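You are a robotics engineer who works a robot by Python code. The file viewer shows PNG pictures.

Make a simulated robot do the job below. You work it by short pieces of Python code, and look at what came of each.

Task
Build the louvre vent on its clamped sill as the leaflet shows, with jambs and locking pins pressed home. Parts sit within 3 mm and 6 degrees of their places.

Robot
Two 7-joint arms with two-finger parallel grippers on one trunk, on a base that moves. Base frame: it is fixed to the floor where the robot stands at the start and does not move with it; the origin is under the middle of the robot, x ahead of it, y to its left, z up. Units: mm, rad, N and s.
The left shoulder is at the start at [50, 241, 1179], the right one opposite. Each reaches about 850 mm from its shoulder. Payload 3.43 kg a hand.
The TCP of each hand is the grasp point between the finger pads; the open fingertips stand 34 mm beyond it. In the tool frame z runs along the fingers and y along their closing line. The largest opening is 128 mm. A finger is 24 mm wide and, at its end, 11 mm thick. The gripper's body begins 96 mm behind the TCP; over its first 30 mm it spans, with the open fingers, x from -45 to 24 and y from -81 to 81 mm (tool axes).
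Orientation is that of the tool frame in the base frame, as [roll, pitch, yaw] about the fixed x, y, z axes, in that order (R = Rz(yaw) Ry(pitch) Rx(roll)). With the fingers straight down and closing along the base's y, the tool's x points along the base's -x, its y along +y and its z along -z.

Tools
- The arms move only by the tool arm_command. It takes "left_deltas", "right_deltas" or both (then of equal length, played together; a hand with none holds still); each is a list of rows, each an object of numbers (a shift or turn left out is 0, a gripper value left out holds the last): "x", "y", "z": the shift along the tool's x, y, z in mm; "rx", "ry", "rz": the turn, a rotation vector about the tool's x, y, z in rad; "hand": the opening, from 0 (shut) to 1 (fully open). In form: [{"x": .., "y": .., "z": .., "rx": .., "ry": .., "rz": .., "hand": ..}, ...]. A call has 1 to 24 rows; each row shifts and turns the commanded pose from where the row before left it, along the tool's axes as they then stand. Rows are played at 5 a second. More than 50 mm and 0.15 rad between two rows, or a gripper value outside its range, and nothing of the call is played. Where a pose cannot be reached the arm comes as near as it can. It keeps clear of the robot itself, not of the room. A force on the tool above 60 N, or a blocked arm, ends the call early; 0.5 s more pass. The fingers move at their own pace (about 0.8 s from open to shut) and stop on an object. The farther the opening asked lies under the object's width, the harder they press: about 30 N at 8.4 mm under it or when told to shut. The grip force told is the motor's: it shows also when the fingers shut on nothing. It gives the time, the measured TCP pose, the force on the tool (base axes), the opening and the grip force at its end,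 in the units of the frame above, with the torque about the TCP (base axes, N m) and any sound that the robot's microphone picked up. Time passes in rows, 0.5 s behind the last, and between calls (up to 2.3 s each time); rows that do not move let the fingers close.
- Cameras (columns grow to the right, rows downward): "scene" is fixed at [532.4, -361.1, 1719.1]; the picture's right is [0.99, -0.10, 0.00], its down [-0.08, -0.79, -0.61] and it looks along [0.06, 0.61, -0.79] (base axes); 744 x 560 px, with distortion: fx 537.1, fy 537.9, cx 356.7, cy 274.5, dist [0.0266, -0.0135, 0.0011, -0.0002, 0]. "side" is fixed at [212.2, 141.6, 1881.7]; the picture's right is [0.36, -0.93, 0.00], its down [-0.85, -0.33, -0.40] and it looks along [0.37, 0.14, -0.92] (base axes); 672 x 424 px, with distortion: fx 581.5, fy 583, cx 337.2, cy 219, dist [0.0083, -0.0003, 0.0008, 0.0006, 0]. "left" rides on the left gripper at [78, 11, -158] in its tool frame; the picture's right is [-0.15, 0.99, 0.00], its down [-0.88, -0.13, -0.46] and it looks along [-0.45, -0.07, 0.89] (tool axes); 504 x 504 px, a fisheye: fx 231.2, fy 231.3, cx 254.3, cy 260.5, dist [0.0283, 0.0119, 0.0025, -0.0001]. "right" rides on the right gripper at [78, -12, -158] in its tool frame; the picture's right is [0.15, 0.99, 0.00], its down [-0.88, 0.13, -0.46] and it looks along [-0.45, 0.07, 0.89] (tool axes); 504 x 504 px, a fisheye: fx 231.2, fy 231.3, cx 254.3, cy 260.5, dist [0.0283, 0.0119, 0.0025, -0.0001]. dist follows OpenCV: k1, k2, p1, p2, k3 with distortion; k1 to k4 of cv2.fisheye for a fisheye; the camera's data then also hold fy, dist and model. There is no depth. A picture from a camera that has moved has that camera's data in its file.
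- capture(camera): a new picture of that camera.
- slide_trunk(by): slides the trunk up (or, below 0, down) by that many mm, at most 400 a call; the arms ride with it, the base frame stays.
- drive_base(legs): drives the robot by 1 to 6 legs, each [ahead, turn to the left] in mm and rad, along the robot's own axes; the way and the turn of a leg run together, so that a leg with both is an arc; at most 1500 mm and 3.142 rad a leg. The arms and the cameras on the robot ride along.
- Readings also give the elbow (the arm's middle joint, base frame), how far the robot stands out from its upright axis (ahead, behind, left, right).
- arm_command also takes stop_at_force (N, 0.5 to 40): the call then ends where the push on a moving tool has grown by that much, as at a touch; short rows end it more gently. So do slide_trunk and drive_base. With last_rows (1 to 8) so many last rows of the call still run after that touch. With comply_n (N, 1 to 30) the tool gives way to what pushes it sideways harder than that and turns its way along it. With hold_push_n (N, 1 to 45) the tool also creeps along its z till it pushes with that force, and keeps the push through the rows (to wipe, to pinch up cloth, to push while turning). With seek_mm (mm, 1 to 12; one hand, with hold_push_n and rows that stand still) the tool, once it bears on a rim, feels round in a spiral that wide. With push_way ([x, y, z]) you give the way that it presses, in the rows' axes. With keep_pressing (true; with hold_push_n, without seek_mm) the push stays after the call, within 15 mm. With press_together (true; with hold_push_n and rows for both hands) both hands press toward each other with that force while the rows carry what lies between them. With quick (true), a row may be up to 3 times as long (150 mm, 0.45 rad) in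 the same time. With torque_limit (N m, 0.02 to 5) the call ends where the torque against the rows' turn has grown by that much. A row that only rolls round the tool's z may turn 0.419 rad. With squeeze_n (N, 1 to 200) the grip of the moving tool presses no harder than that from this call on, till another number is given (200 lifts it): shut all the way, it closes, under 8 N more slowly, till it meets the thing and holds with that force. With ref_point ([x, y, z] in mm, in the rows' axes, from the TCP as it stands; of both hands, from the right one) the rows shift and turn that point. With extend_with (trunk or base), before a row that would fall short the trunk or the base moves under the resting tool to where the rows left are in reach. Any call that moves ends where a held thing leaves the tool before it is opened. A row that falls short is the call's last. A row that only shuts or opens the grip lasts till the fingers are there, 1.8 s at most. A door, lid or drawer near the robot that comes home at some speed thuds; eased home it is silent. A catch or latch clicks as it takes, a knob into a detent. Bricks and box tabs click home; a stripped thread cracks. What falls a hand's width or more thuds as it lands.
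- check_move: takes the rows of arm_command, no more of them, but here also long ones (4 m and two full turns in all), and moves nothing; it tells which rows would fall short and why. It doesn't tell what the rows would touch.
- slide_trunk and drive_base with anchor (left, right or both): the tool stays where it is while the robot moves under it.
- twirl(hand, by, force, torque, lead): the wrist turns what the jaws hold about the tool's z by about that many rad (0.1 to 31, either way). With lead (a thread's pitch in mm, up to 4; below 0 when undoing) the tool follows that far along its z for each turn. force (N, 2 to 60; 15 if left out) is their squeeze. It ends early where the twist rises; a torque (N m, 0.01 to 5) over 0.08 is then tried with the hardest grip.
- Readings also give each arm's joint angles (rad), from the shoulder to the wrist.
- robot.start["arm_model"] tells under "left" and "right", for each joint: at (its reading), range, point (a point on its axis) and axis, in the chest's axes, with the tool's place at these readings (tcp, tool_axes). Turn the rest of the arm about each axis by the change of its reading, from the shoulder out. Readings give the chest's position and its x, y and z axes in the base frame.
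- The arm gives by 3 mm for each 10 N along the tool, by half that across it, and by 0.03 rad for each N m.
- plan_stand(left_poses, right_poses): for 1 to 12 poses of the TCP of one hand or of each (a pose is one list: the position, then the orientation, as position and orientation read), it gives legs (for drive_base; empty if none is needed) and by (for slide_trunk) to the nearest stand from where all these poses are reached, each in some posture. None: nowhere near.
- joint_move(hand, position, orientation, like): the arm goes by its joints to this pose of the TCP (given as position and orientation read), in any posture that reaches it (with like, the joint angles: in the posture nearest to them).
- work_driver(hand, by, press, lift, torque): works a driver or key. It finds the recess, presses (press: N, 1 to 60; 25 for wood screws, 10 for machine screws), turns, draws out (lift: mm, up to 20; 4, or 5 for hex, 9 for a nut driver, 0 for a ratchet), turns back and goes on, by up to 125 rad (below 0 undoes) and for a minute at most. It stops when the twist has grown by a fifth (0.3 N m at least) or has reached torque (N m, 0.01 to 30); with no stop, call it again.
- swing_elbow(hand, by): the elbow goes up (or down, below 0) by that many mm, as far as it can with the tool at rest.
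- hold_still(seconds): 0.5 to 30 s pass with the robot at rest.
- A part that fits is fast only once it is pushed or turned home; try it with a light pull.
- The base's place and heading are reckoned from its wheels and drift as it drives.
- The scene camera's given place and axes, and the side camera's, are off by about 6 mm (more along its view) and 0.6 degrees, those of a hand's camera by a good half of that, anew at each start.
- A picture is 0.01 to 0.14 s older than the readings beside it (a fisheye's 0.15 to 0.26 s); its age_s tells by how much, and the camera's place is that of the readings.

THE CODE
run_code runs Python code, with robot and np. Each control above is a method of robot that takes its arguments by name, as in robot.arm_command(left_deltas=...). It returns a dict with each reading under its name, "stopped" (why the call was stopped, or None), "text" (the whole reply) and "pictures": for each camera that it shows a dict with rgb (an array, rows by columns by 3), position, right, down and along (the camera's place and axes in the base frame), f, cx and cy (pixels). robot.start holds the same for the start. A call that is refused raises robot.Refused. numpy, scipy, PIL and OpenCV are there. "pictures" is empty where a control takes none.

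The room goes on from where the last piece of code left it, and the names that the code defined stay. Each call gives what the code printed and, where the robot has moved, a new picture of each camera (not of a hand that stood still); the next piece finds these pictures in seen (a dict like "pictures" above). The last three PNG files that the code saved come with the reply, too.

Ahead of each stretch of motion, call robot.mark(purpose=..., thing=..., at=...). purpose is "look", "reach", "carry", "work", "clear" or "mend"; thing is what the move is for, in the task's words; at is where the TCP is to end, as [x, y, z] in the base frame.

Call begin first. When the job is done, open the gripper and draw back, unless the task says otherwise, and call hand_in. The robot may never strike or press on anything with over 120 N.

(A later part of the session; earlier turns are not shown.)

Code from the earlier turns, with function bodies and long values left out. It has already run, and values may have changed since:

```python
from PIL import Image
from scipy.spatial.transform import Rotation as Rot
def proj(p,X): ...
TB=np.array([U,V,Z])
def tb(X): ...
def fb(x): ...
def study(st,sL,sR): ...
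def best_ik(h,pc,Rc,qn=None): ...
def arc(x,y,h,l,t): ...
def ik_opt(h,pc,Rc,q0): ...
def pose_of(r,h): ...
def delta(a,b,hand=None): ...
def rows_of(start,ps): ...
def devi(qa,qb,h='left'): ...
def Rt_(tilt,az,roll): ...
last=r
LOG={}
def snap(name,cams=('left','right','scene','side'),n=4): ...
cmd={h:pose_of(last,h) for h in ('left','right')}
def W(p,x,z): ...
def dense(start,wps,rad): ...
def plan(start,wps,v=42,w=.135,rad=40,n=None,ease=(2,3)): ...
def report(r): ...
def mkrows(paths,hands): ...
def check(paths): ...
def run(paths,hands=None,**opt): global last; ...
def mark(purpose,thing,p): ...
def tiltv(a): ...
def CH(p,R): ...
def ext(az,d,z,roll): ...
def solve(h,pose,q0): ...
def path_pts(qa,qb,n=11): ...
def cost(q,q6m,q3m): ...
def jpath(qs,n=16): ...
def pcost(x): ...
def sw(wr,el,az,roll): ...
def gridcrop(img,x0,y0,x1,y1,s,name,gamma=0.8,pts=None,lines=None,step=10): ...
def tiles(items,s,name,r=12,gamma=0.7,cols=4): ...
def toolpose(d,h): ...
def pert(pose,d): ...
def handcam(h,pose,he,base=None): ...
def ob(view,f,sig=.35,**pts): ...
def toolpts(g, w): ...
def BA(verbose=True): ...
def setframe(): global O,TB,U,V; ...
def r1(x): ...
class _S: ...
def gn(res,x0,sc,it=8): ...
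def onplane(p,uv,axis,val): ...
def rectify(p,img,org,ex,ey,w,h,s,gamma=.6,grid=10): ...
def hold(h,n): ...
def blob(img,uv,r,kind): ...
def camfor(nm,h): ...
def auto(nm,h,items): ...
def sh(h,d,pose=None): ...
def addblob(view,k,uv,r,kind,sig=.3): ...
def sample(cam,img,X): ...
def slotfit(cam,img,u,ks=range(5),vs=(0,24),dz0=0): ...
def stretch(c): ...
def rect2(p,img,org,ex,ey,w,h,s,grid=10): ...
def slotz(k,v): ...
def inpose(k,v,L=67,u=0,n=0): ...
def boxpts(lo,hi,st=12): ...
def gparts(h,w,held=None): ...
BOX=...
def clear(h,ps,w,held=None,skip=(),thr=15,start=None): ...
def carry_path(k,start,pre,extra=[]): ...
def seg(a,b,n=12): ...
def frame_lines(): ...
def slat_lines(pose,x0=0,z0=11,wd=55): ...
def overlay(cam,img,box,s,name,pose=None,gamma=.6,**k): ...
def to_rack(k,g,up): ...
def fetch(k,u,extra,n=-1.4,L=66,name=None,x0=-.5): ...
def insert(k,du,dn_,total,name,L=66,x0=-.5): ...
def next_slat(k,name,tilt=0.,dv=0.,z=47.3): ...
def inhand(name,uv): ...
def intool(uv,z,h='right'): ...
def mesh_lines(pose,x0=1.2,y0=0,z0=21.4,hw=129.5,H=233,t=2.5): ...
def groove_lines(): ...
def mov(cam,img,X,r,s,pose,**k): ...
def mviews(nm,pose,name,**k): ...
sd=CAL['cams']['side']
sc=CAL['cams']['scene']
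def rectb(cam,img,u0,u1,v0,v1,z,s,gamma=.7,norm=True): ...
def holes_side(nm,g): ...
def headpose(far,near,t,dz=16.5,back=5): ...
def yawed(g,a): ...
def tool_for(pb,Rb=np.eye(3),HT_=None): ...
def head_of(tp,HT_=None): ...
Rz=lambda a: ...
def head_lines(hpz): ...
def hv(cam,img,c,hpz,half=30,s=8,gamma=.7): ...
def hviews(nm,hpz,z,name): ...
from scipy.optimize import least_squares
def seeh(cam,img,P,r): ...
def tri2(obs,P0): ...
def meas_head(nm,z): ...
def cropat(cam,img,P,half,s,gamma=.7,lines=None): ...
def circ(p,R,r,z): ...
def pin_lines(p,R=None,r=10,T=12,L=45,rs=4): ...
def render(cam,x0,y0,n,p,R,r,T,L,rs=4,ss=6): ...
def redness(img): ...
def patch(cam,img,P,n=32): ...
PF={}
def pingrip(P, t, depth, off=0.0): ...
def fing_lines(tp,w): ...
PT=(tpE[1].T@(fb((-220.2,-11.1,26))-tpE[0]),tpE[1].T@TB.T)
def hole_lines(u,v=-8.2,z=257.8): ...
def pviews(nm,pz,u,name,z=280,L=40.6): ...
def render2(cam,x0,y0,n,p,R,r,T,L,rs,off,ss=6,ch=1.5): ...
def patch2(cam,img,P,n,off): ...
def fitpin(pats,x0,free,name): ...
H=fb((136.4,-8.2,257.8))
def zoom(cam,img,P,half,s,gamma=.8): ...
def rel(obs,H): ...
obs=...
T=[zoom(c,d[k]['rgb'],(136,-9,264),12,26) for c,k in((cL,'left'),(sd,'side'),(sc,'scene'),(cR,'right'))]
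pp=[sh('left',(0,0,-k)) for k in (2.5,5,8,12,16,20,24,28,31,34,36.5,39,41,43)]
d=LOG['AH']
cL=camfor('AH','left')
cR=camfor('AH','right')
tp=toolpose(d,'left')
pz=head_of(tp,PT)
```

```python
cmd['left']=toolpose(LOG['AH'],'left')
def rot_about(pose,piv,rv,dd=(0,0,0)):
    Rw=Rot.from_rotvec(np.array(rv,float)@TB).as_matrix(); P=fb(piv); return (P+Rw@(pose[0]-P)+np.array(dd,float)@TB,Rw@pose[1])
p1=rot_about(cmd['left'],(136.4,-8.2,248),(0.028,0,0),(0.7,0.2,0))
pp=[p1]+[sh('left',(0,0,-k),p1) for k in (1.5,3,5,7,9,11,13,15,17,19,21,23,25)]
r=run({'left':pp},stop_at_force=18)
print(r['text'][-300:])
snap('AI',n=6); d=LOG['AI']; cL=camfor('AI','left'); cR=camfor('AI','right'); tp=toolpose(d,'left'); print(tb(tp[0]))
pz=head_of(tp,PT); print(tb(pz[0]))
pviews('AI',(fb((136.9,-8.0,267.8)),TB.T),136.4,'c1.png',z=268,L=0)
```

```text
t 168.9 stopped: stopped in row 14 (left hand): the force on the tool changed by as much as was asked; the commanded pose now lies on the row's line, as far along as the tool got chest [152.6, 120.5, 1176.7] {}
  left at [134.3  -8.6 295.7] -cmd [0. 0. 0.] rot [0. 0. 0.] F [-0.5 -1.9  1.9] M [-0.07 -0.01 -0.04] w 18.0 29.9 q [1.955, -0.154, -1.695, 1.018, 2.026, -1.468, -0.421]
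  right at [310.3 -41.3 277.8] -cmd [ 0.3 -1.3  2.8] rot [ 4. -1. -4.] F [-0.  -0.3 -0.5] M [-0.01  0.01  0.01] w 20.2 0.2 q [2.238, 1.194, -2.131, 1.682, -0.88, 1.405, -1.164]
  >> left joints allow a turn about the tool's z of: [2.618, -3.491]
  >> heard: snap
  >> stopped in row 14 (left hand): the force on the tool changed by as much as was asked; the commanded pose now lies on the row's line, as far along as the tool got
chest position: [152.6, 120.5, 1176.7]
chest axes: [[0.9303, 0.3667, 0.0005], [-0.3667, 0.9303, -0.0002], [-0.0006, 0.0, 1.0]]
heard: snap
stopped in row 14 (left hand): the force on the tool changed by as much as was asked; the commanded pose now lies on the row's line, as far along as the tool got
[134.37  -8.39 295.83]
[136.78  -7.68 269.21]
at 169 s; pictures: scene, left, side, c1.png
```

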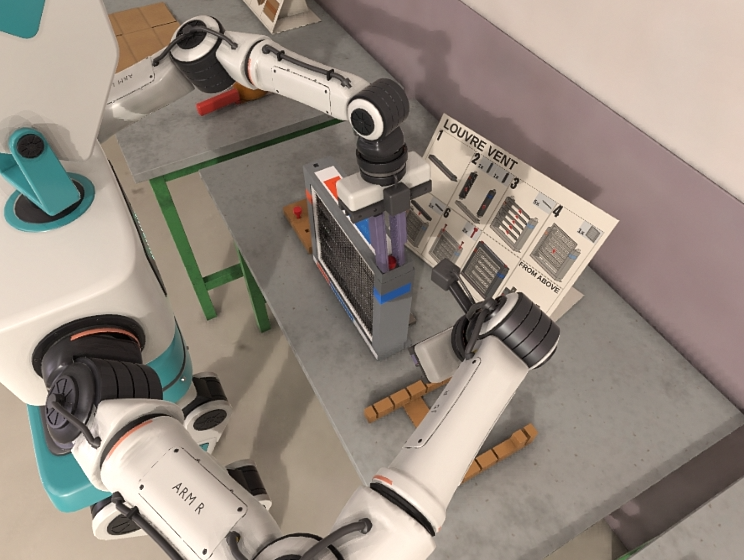

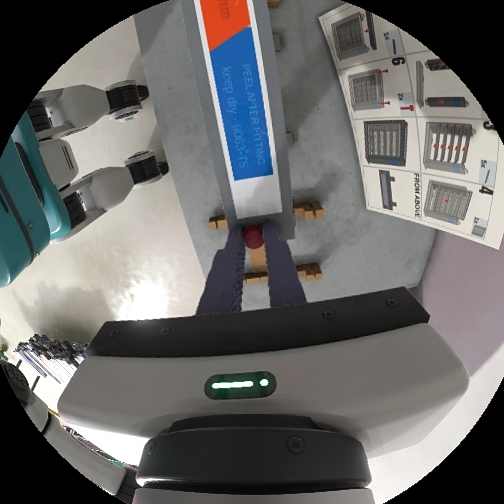

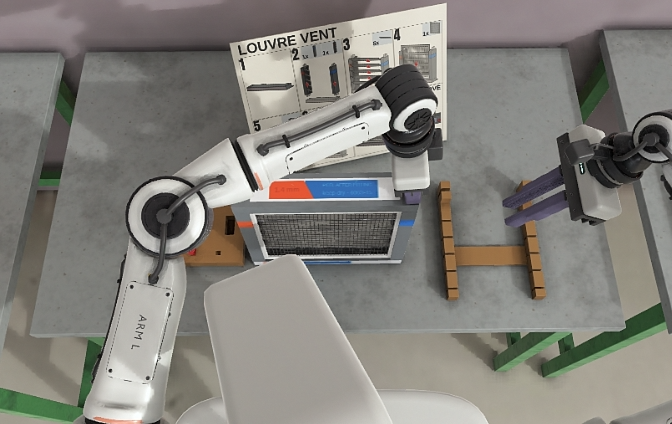

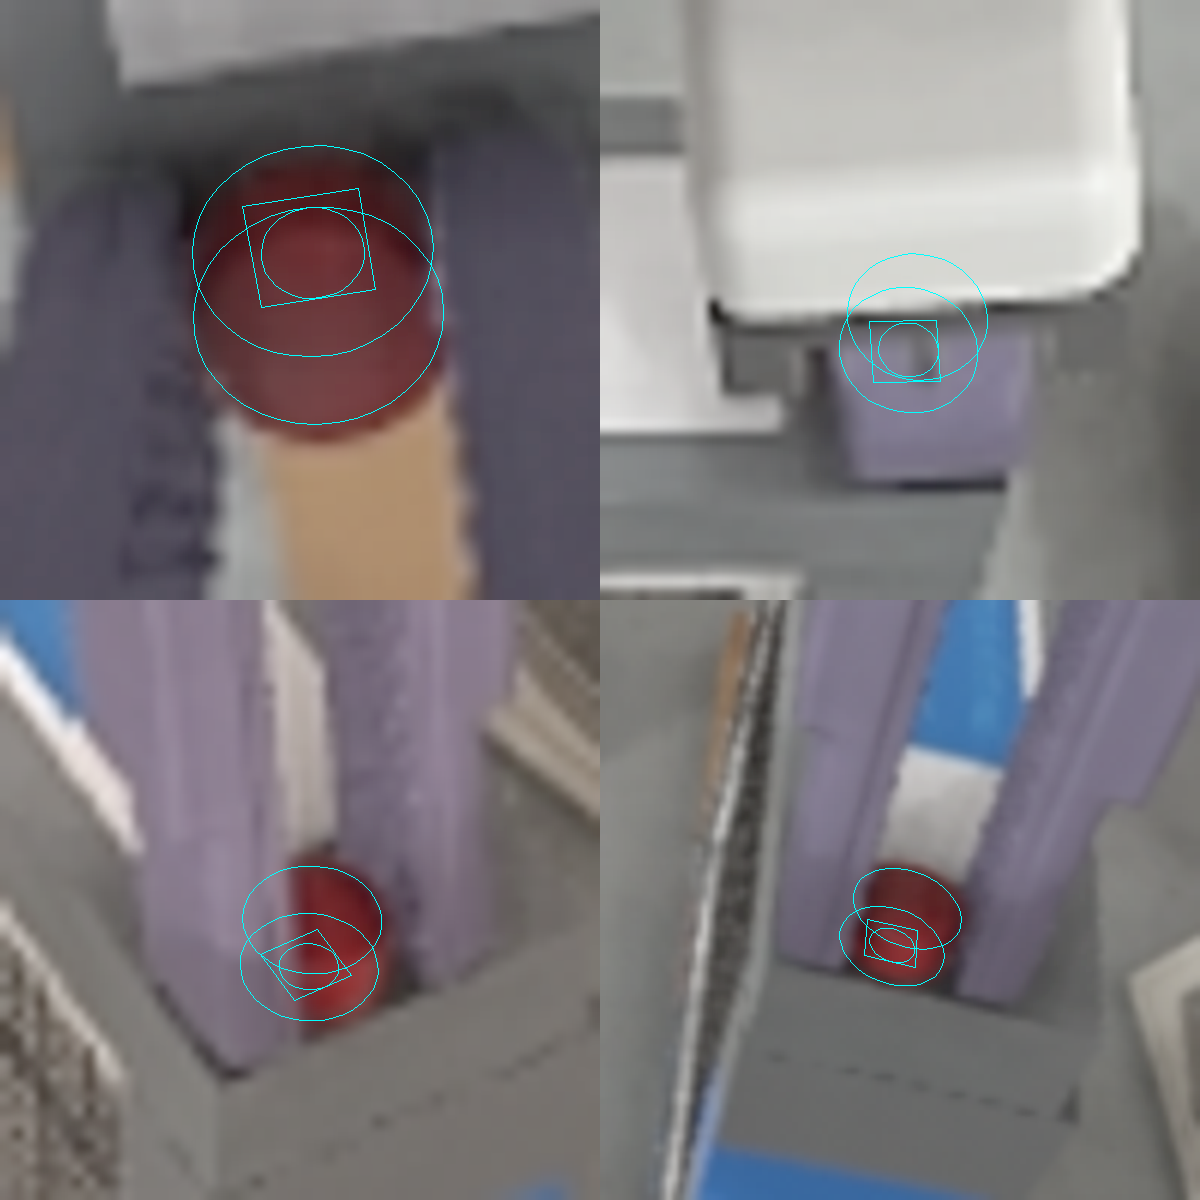

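```python
cmd['left']=toolpose(LOG['AI'],'left')
BOX['pinHR']=((127,-18,258),(147,2,270))
gP2=pingrip((-270.3,-11.2,26),0.0,8.5,0); pre=sh('left',(0,0,26),gP2)
up=sh('left',(0,0,32))
p0=hold('left',3)+plan(cmd['left'],[up],v=18,ease=(1,0))
p1=plan(up,[sh('left',(-60,0,12),up),sh('left',(0,0,285),gP2),pre],v=44,rad=[20,70],ease=(1,4))
print(len(p1)); check({'left':p0+p1}); clear('left',p0+p1,38,thr=20)
mark('clear','locking pin',up[0])
r=run({'left':p0},hands={'left':{0:0.3}})
if not r['stopped']:
    mark('reach','locking pin',gP2[0])
    r=run({'left':p1})
snap('AJ',n=6); d=LOG['AJ']; cL=camfor('AJ','left'); cR=camfor('AJ','right'); tp=toolpose(d,'left'); print(tb(tp[0]))
c,x0,y0,n,m=patch(cL,d['left']['rgb'],fb(PF['pinL'][:3]-[0,0,6]),36)
res=lambda x:(render(c,x0,y0,n,fb((x[0],x[1],26)),TB.T,x[2],10,17)-m).ravel()
s=least_squares(res,np.r_[PF['pinL'][:2],10],jac=lambda x:np.array([(res(x+e*.3)-res(x-e*.3))/.6 for e in np.eye(3)]).T,max_nfev=15); print('pin',s.x); pinx=s.x
fl=fing_lines(tp,last['left_gripper_width'])+pin_lines(fb((s.x[0],s.x[1],26)),None,9.4,10,17)
Image.fromarray(np.hstack([cropat(cL,d['left']['rgb'],(-270,-11,35),40,6,lines=fl),cropat(sd,d['side']['rgb'],(-270,-11,35),30,8,lines=fl),cropat(sc,d['scene']['rgb'],(-270,-11,35),30,8,lines=fl)])).save('c2.png')
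pviews('AJ',(fb((137.3,-7.9,268.8)),TB.T),137.3,'c1.png',z=262,L=0)
HL=[onplane(c,seeh(c,d[k]['rgb'],fb((-137.8,-7.8,258)),r),2,257.8) for c,k,r in((sd,'side',4),(sc,'scene',4))]; print(np.array(HL))
```

```text
18
check: every row is in reach
near: {('fing', 'tenR'): (10.9, 0), ('fing', 'head'): (1.4, 0), ('fing', 'pinHR'): (8.5, 3), ('fing', 'pinL'): (19.6, 23)}
t 171.0 stopped: None chest [152.7, 119.2, 1177.1] {}
  left at [136.5  -6.4 326.4] -cmd [ 2.1  2.  -1.4] rot [0. 1. 0.] F [-0.   0.2 -0.5] M [-0.03 -0.01  0.01] w 38.0 0.0 q [1.991, -0.18, -1.653, 0.939, 2.039, -1.539, -0.449]
  right at [310.4 -40.8 277.4] -cmd [ 0.4 -0.8  2.4] rot [ 2. -1. -3.] F [-0.  -0.6  0.1] M [-0.04 -0.03 -0.01] w 20.2 0.0 q [2.238, 1.194, -2.131, 1.682, -0.88, 1.405, -1.166]
  >> left joints allow a turn about the tool's z of: [2.618, -3.142]
t 175.0 stopped: None chest [152.6, 119.1, 1173.2] {}
  left at [-270.1  -11.3   76. ] -cmd [ 0.2 -0.1 -1.5] rot [4. 0. 0.] F [-0.1 -0.3 -0.9] M [-0.01  0.    0.02] w 38.0 0.1 q [1.703, 0.873, -1.997, 1.703, 1.613, -1.236, -0.773]
  right at [310.4 -40.8 277.6] -cmd [ 0.4 -0.8  2.6] rot [ 2. -1. -3.] F [ 0.8 -0.7  0.2] M [ 0.01 -0.03  0.01] w 20.2 0.0 q [2.244, 1.19, -2.126, 1.677, -0.874, 1.415, -1.161]
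  >> left joints allow a turn about the tool's z of: [2.094, -3.665]
[-270.53  -11.02   76.88]
pin [-270.59  -10.52    9.35]
[[-138.04   -8.71  257.8 ]
 [-137.73   -8.34  257.8 ]]
at 175 s; pictures: scene, left, side, c2.png, c1.png
```

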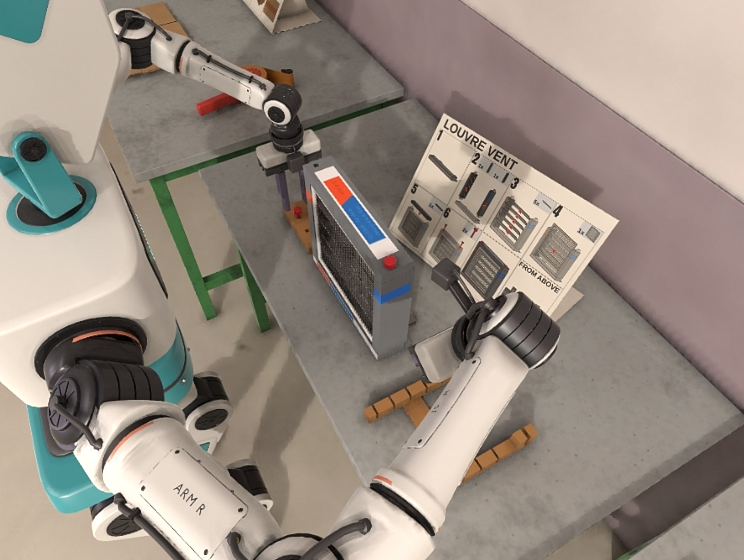

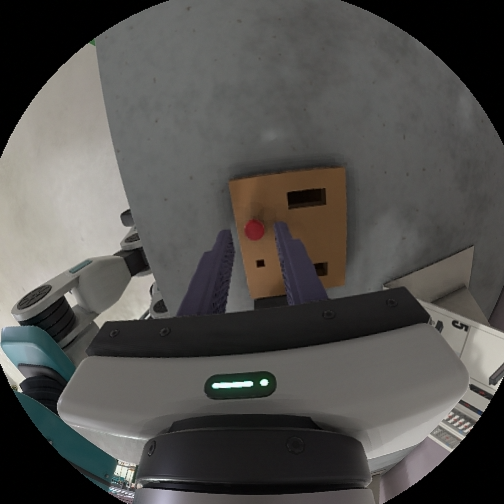

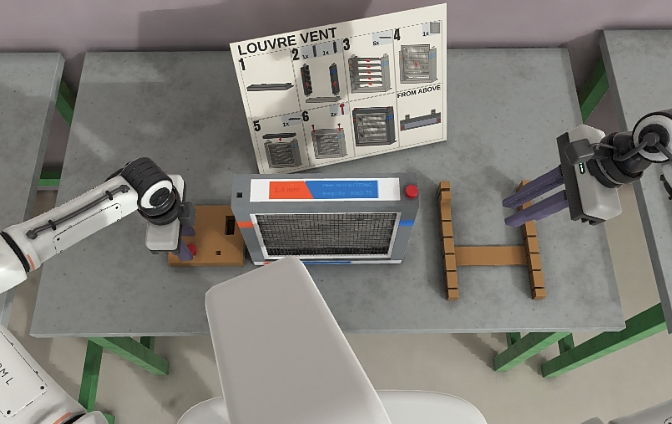

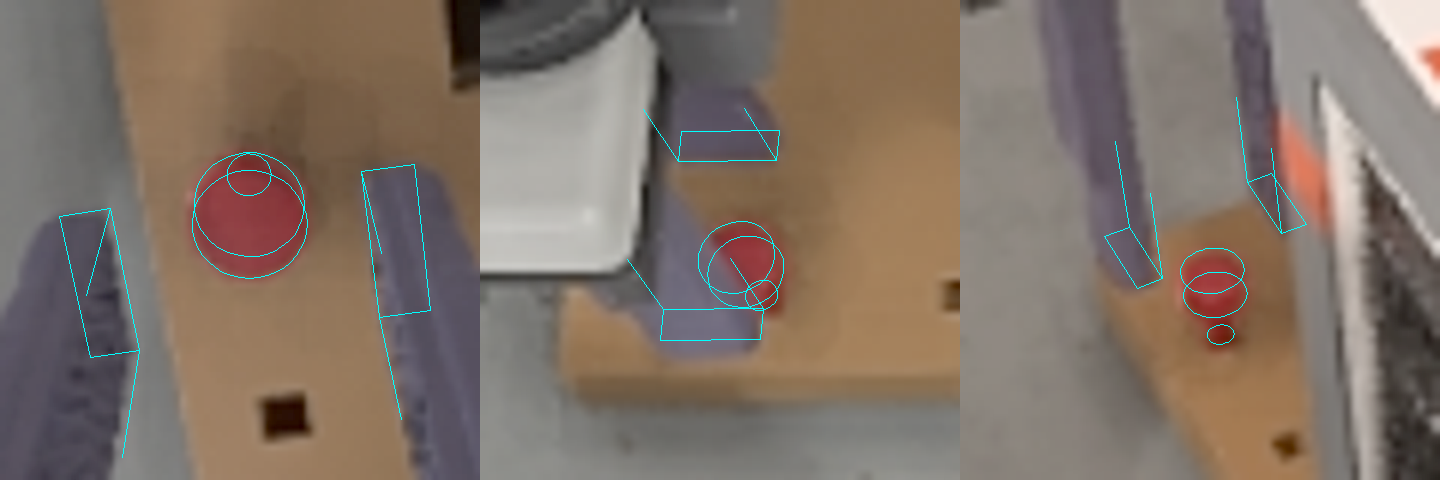

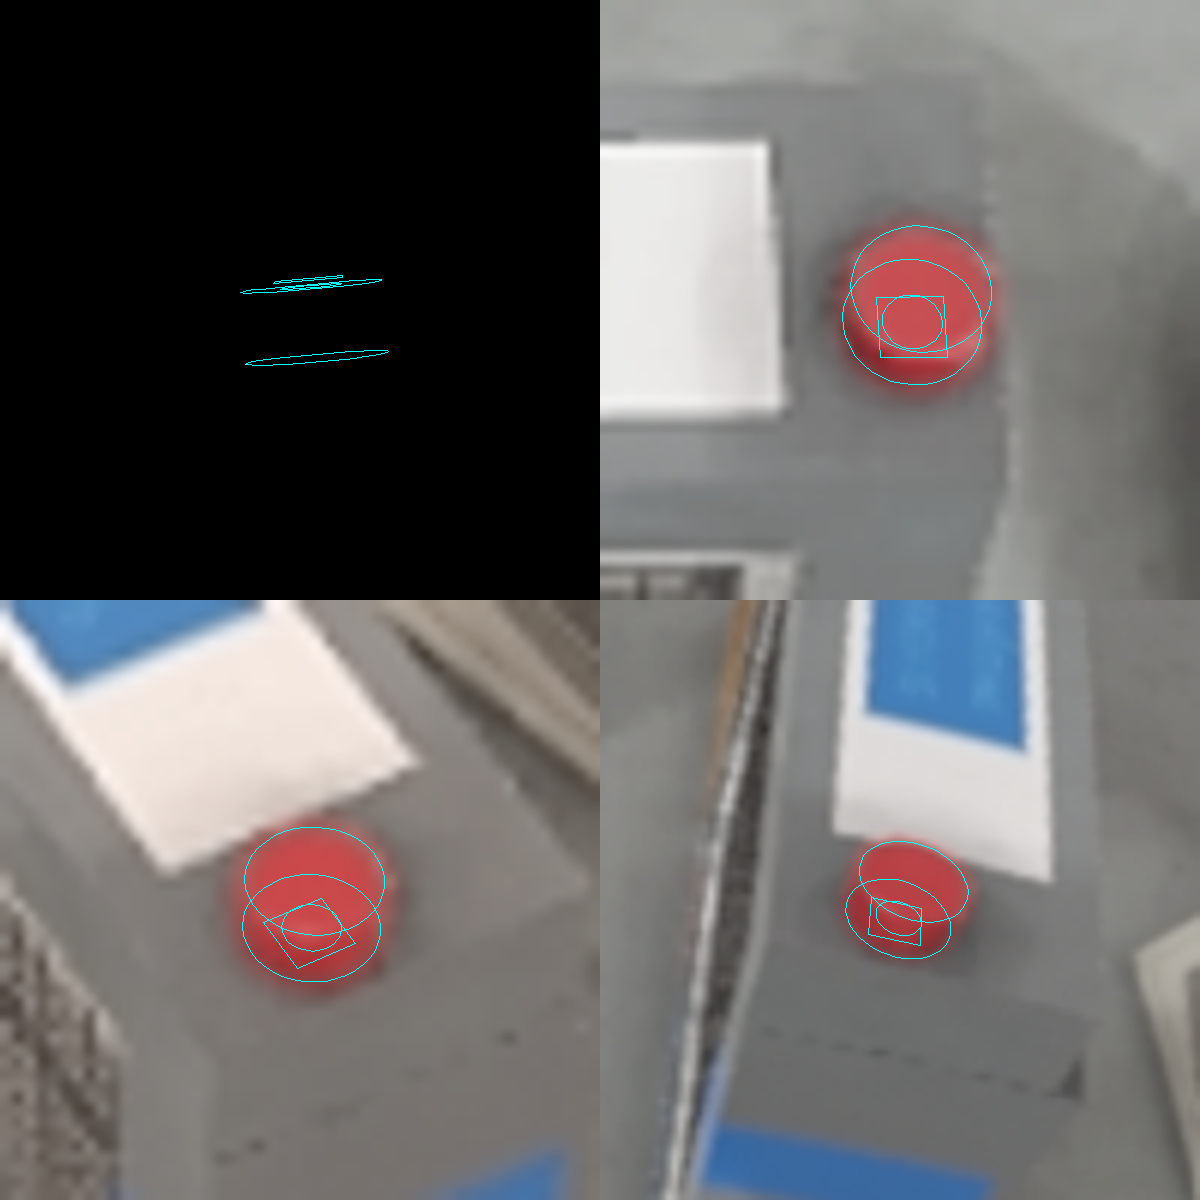

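```python
g=sh('left',(-0.1,0.2,-25.5))
pp=plan(cmd['left'],[g],v=8,ease=(0,1))
r=run({'left':pp},stop_at_force=5)
if not r['stopped']:
    r=run({'left':hold('left',1)},hands={'left':{0:0.0}})
snap('AK',n=5); d=LOG['AK']; cL=camfor('AK','left'); tp=toolpose(d,'left'); print(tb(tp[0]))
w=last['left_gripper_width']; fl=fing_lines(tp,w)+pin_lines(fb((-270.5,-10.8,26)),None,9.6,10,17)
Image.fromarray(np.hstack([cropat(cL,d['left']['rgb'],(-270,-11,22),30,8,lines=fl),cropat(sd,d['side']['rgb'],(-270,-11,22),20,12,lines=fl),cropat(sc,d['scene']['rgb'],(-270,-11,22),20,12,lines=fl)])).save('c1.png')
```

```text
t 176.5 stopped: None chest [152.7, 119.0, 1173.2] {}
  left at [-269.9   -8.    51.3] -cmd [ 0.5  3.  -0.7] rot [4. 0. 0.] F [ 0.3  0.5 -0.3] M [-0.01 -0.01 -0.03] w 38.0 0.1 q [1.648, 0.853, -2.004, 1.67, 1.583, -1.19, -0.775]
  right at [310.4 -40.8 277.3] -cmd [ 0.4 -0.8  2.3] rot [ 2. -1. -3.] F [-0.3 -0.5 -0.1] M [ 0.02 -0.03 -0.02] w 20.2 0.1 q [2.244, 1.19, -2.128, 1.677, -0.876, 1.415, -1.161]
  >> left joints allow a turn about the tool's z of: [2.094, -3.665]
t 177.2 stopped: None chest [152.7, 119.0, 1173.2] {}
  left at [-269.7  -10.2   50.8] -cmd [ 0.7  0.8 -1.2] rot [4. 0. 0.] F [-0.1 -0.4 -0.1] M [-0.    0.02  0.  ] w 18.4 29.8 q [1.648, 0.853, -2.004, 1.672, 1.581, -1.19, -0.771]
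  right at [310.5 -40.9 277.3] -cmd [ 0.5 -0.9  2.3] rot [ 2. -1. -3.] F [ 0.6 -0.   0.3] M [ 0.01 -0.    0.  ] w 20.2 0.1 q [2.244, 1.19, -2.126, 1.677, -0.876, 1.415, -1.161]
  >> left joints allow a turn about the tool's z of: [2.094, -3.665]
[-269.62   -9.85   50.64]
at 177 s; pictures: scene, left, side, c1.png
```

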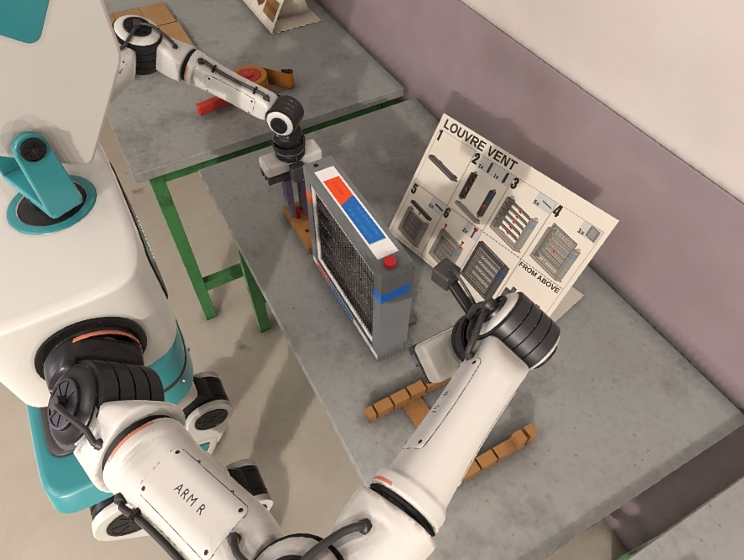

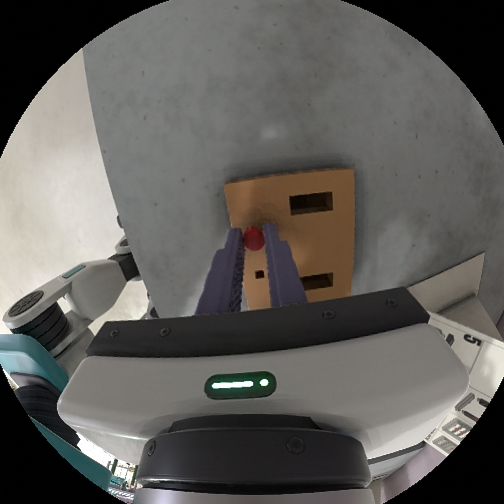

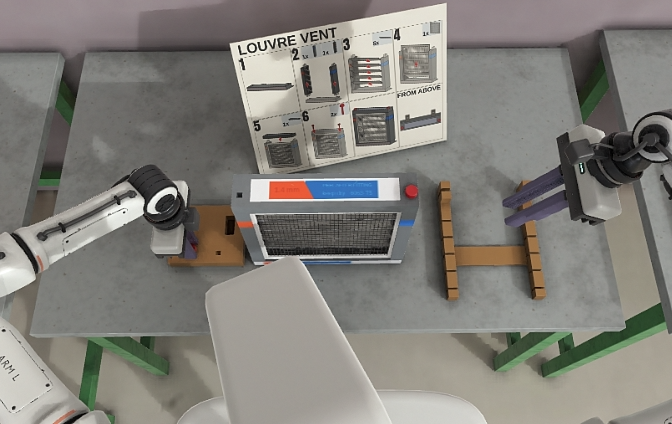

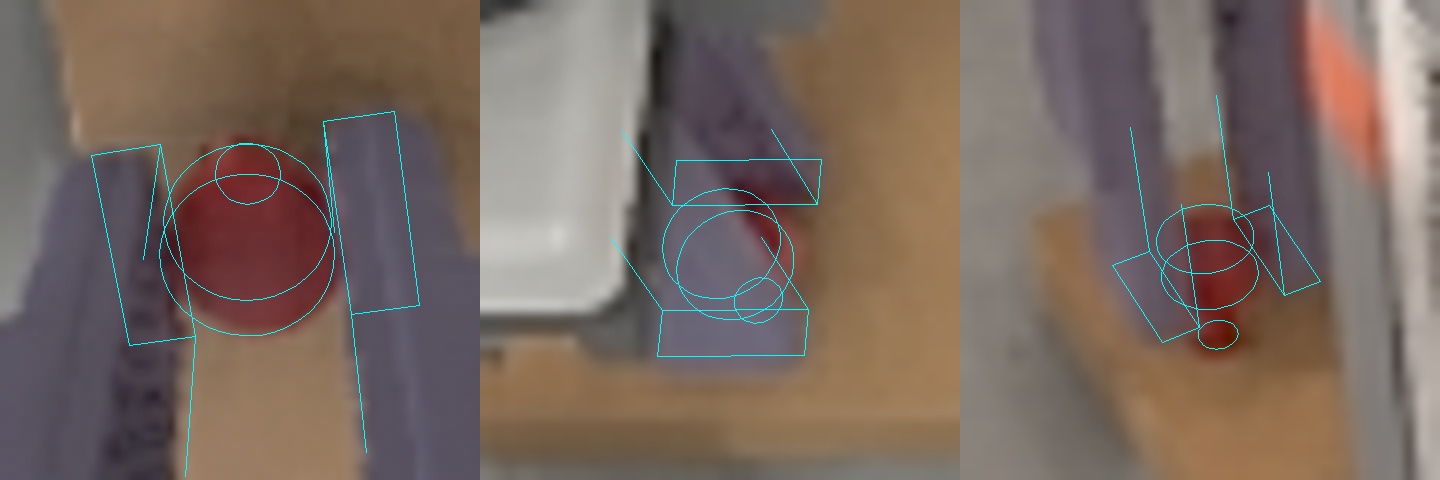

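```python
tpK=toolpose(LOG['AK'],'left')
PT2=(tpK[1].T@(fb((-270.4,-10.2,26))-tpK[0]),tpK[1].T@TB.T)
pp_=boxpts((-5,-5,-48.5),(5,5,0),5)@PT2[1].T+PT2[0]
hovL=(fb((-137.2,-8.0,337.5)),cmd['left'][1])
c0=cmd['left']; u1=sh('left',(0,0,32))
pa=plan(c0,[u1],v=14,ease=(1,0))
pb=plan(u1,[sh('left',(30,0,300),c0),sh('left',(-14,0,20),hovL),hovL],v=42,rad=[60,14],ease=(1,4))
pl=pa+pb; print(len(pl)); check({'left':pl}); clear('left',pl,18,held=pp_,thr=25,skip=('table','block','pinL'))
print([tuple(tb(p[0]).round()[[0,2]]) for p in pl[-7:]])
mark('carry','locking pin',sh('left',(0,0,-44),hovL)[0])
r=run({'left':pl})
snap('AL',n=6); d=LOG['AL']; cL=camfor('AL','left'); cR=camfor('AL','right'); tp=toolpose(d,'left'); print(tb(tp[0]))
H=fb((-137.9,-8.5,257.8))
pviews('AL',head_of(tp,PT2),-137.9,'c2.png',L=38)
T=[zoom(c,d[k]['rgb'],(-138,-9,264),12,26) if k!='right' else np.zeros((624,624,3),np.uint8) for c,k in((cL,'left'),(sd,'side'),(sc,'scene'),(cR,'right'))]
Image.fromarray(np.vstack([np.hstack(T[:2]),np.hstack(T[2:])])).save('c1.png')
for c,k in((cL,'left'),(sd,'side'),(sc,'scene')): print(k,proj(c,H[None])[0],proj(c,(H+[0,0,10])[None])[0])
print(seeh(sd,LOG['AJ']['side']['rgb'],H,4),seeh(sc,LOG['AJ']['scene']['rgb'],H,4))
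```

```text
15
check: every row is in reach
near: {('held', 'head'): (5.8, 14), ('held', 'tenL'): (16.2, 14)}
[(np.float64(-247.0), np.float64(294.0)), (np.float64(-236.0), np.float64(331.0)), (np.float64(-206.0), np.float64(353.0)), (np.float64(-175.0), np.float64(356.0)), (np.float64(-153.0), np.float64(354.0)), (np.float64(-142.0), np.float64(344.0)), (np.float64(-137.0), np.float64(338.0))]
t 180.7 stopped: None chest [152.7, 119.1, 1173.0] {}
  left at [-138.3   -8.   336.6] -cmd [-1.1 -0.  -0.9] rot [4. 1. 0.] F [-0.5 -0.8  0. ] M [-0.01 -0.01  0.01] w 18.4 29.9 q [2.1, 0.517, -1.749, 1.499, 2.018, -1.695, -0.609]
  right at [310.4 -40.8 277.2] -cmd [ 0.4 -0.8  2.2] rot [ 2. -1. -3.] F [0.4 0.2 0.3] M [-0.03 -0.01  0.03] w 20.2 0.2 q [2.244, 1.19, -2.126, 1.677, -0.874, 1.415, -1.161]
  >> left joints allow a turn about the tool's z of: [2.443, -4.014]
[-137.91   -7.83  335.99]
240 212 26
226 181 26
302 150 26
left [252.94 222.86] [252.93 225.75]
side [239.07 194.68] [238.1  191.94]
scene [315.39 164.93] [315.03 160.8 ]
[238.97 194.8 ] [315.47 164.92]
at 181 s; pictures: scene, left, side, c2.png, c1.png
```

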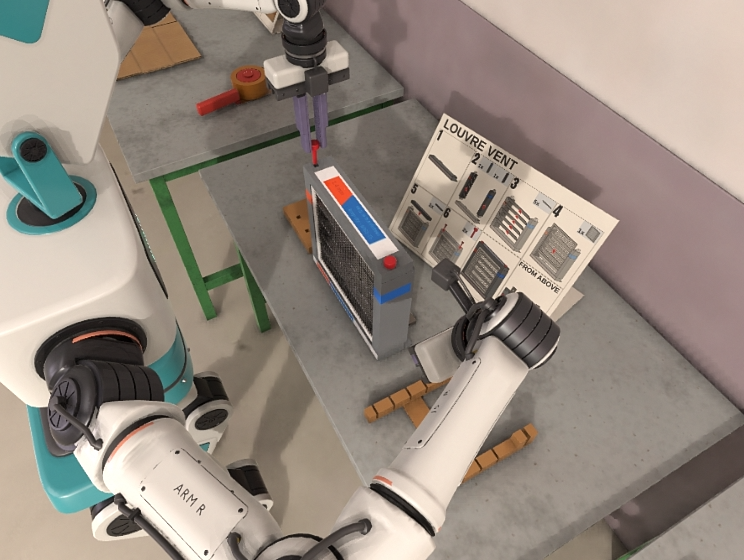

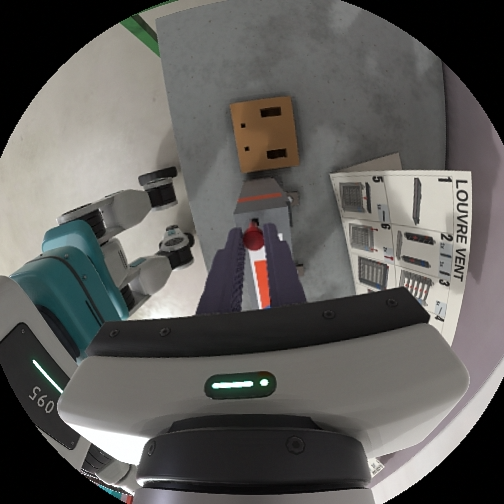

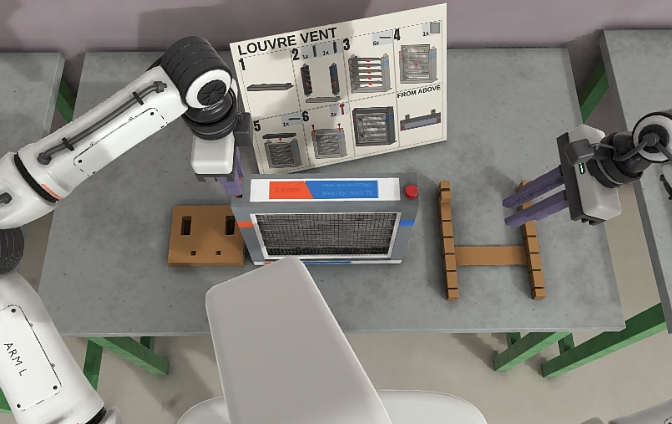

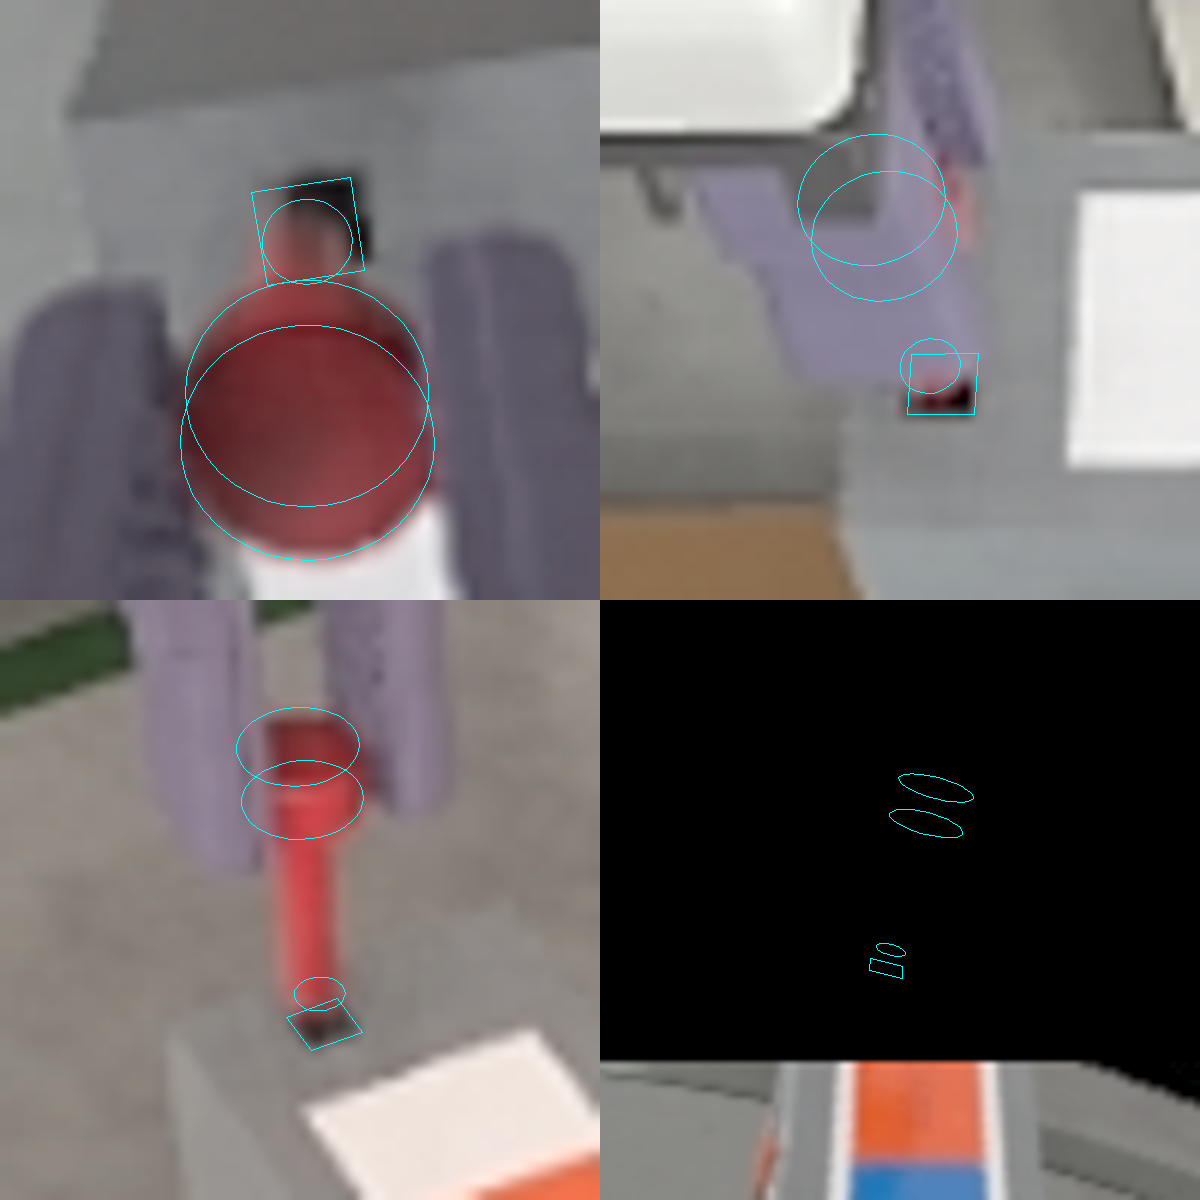

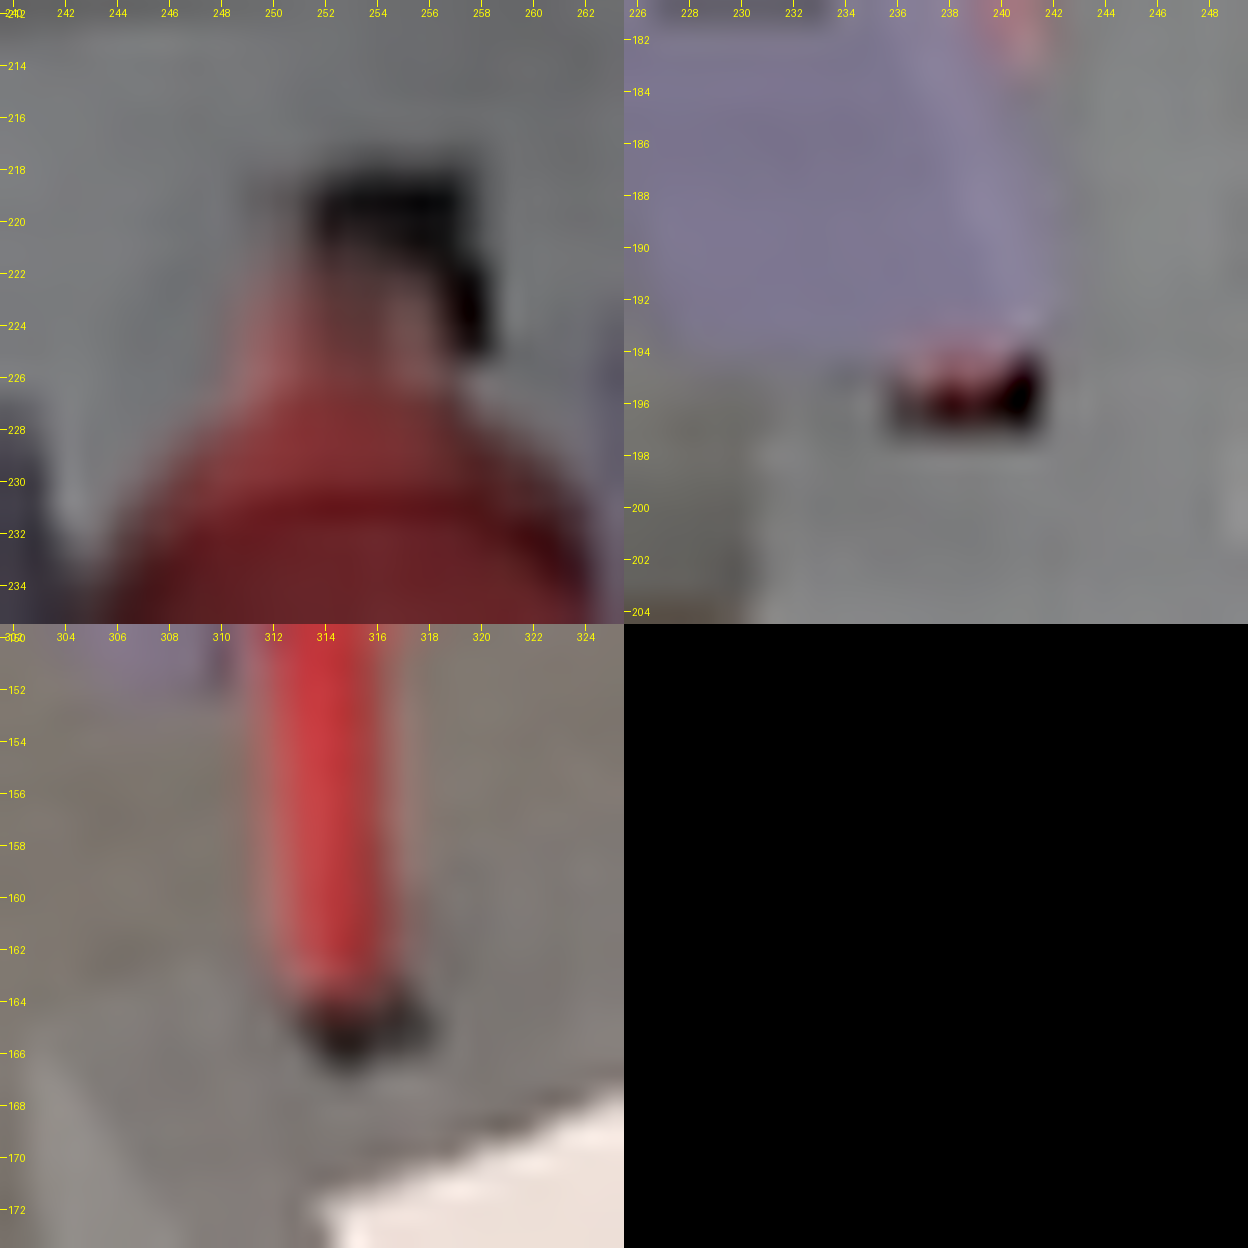

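```python
obs=[(cL,(252.5,224.3),(254.4,221.8)),(sd,(238.3,193.3),(238.9,194.9)),(sc,(314.4,162.5),(315.5,164.9))]
e=rel(obs,H)
for i in range(3): rel(obs[:i]+obs[i+1:],H)
```

```text
tip-hole [ 0.23 -1.77  7.48] [ 0.28  0.08 -0.04  0.56  0.03 -0.31]
tip-hole [ 0.23 -1.22  7.13] [ 0.02  0.34  0.31 -0.26]
tip-hole [ 0.3  -2.05  6.88] [ 0.04  0.01 -0.06  0.01]
tip-hole [-0.02 -1.8   8.51] [ 0.21  0.18 -0.29  0.29]
at 181 s; pictures: none, as the robot has not moved
```

```python
mark('work','locking pin',sh('left',(0,0,-41))[0])
p1=rot_about(cmd['left'],(-137.7,-10,265),(0.025,0,0),(0,1.9,-0.7))
pp=[p1]+[sh('left',(0,0,-k),p1) for k in (1,2.5,4.5,7,10,14,18)]
r=run({'left':pp},stop_at_force=4)
if not r['stopped']:
    p1=cmd['left']
    pp=[sh('left',(0,0,-k),p1) for k in (3,6,8.5,11,13.5,16,18,20,22,24,26,28,30,32)]
    r=run({'left':pp},stop_at_force=18)
snap('AM',n=6); d=LOG['AM']; tp=toolpose(d,'left'); print(tb(tp[0]),tb(head_of(tp,PT2)[0]))
pviews('AM',(fb((-137.6,-7.9,268.8)),TB.T),-137.7,'c1.png',z=266,L=0)
```

```text
t 182.6 stopped: None chest [152.6, 119.0, 1173.0] {}
  left at [-135.1   -9.3  317.8] -cmd [ 2.1 -1.4 -1. ] rot [ 5.  2. -3.] F [0.1 0.3 0.2] M [-0.03  0.01 -0.02] w 18.4 29.8 q [2.077, 0.536, -1.754, 1.56, 1.976, -1.646, -0.579]
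  right at [310.4 -41.  277.4] -cmd [ 0.4 -1.   2.4] rot [ 2. -1. -3.] F [-0.1  0.7 -0.1] M [0.01 0.01 0.  ] w 20.2 0.0 q [2.244, 1.19, -2.126, 1.677, -0.874, 1.415, -1.161]
  >> left joints allow a turn about the tool's z of: [2.443, -3.84]
t 185.6 stopped: None chest [151.6, 118.9, 1174.7] {}
  left at [-136.8   -8.6  293.2] -cmd [ 0.4 -0.7  6.4] rot [ 3. -0. -2.] F [-2.9 -1.8 17.3] M [-0.29  0.06  0.01] w 18.4 30.1 q [2.042, 0.548, -1.782, 1.597, 1.946, -1.59, -0.565]
  right at [310.5 -42.2 276.7] -cmd [ 0.5 -2.2  1.7] rot [ 7. -2. -2.] F [-0.4  0.6  0. ] M [ 0.03  0.01 -0.01] w 20.2 0.1 q [2.243, 1.192, -2.128, 1.679, -0.876, 1.412, -1.162]
  >> left joints allow a turn about the tool's z of: [2.443, -3.84]
  >> heard: snap
[-136.68   -8.56  293.02] [-137.47   -8.33  268.38]
at 186 s; pictures: scene, left, side, c1.png
```

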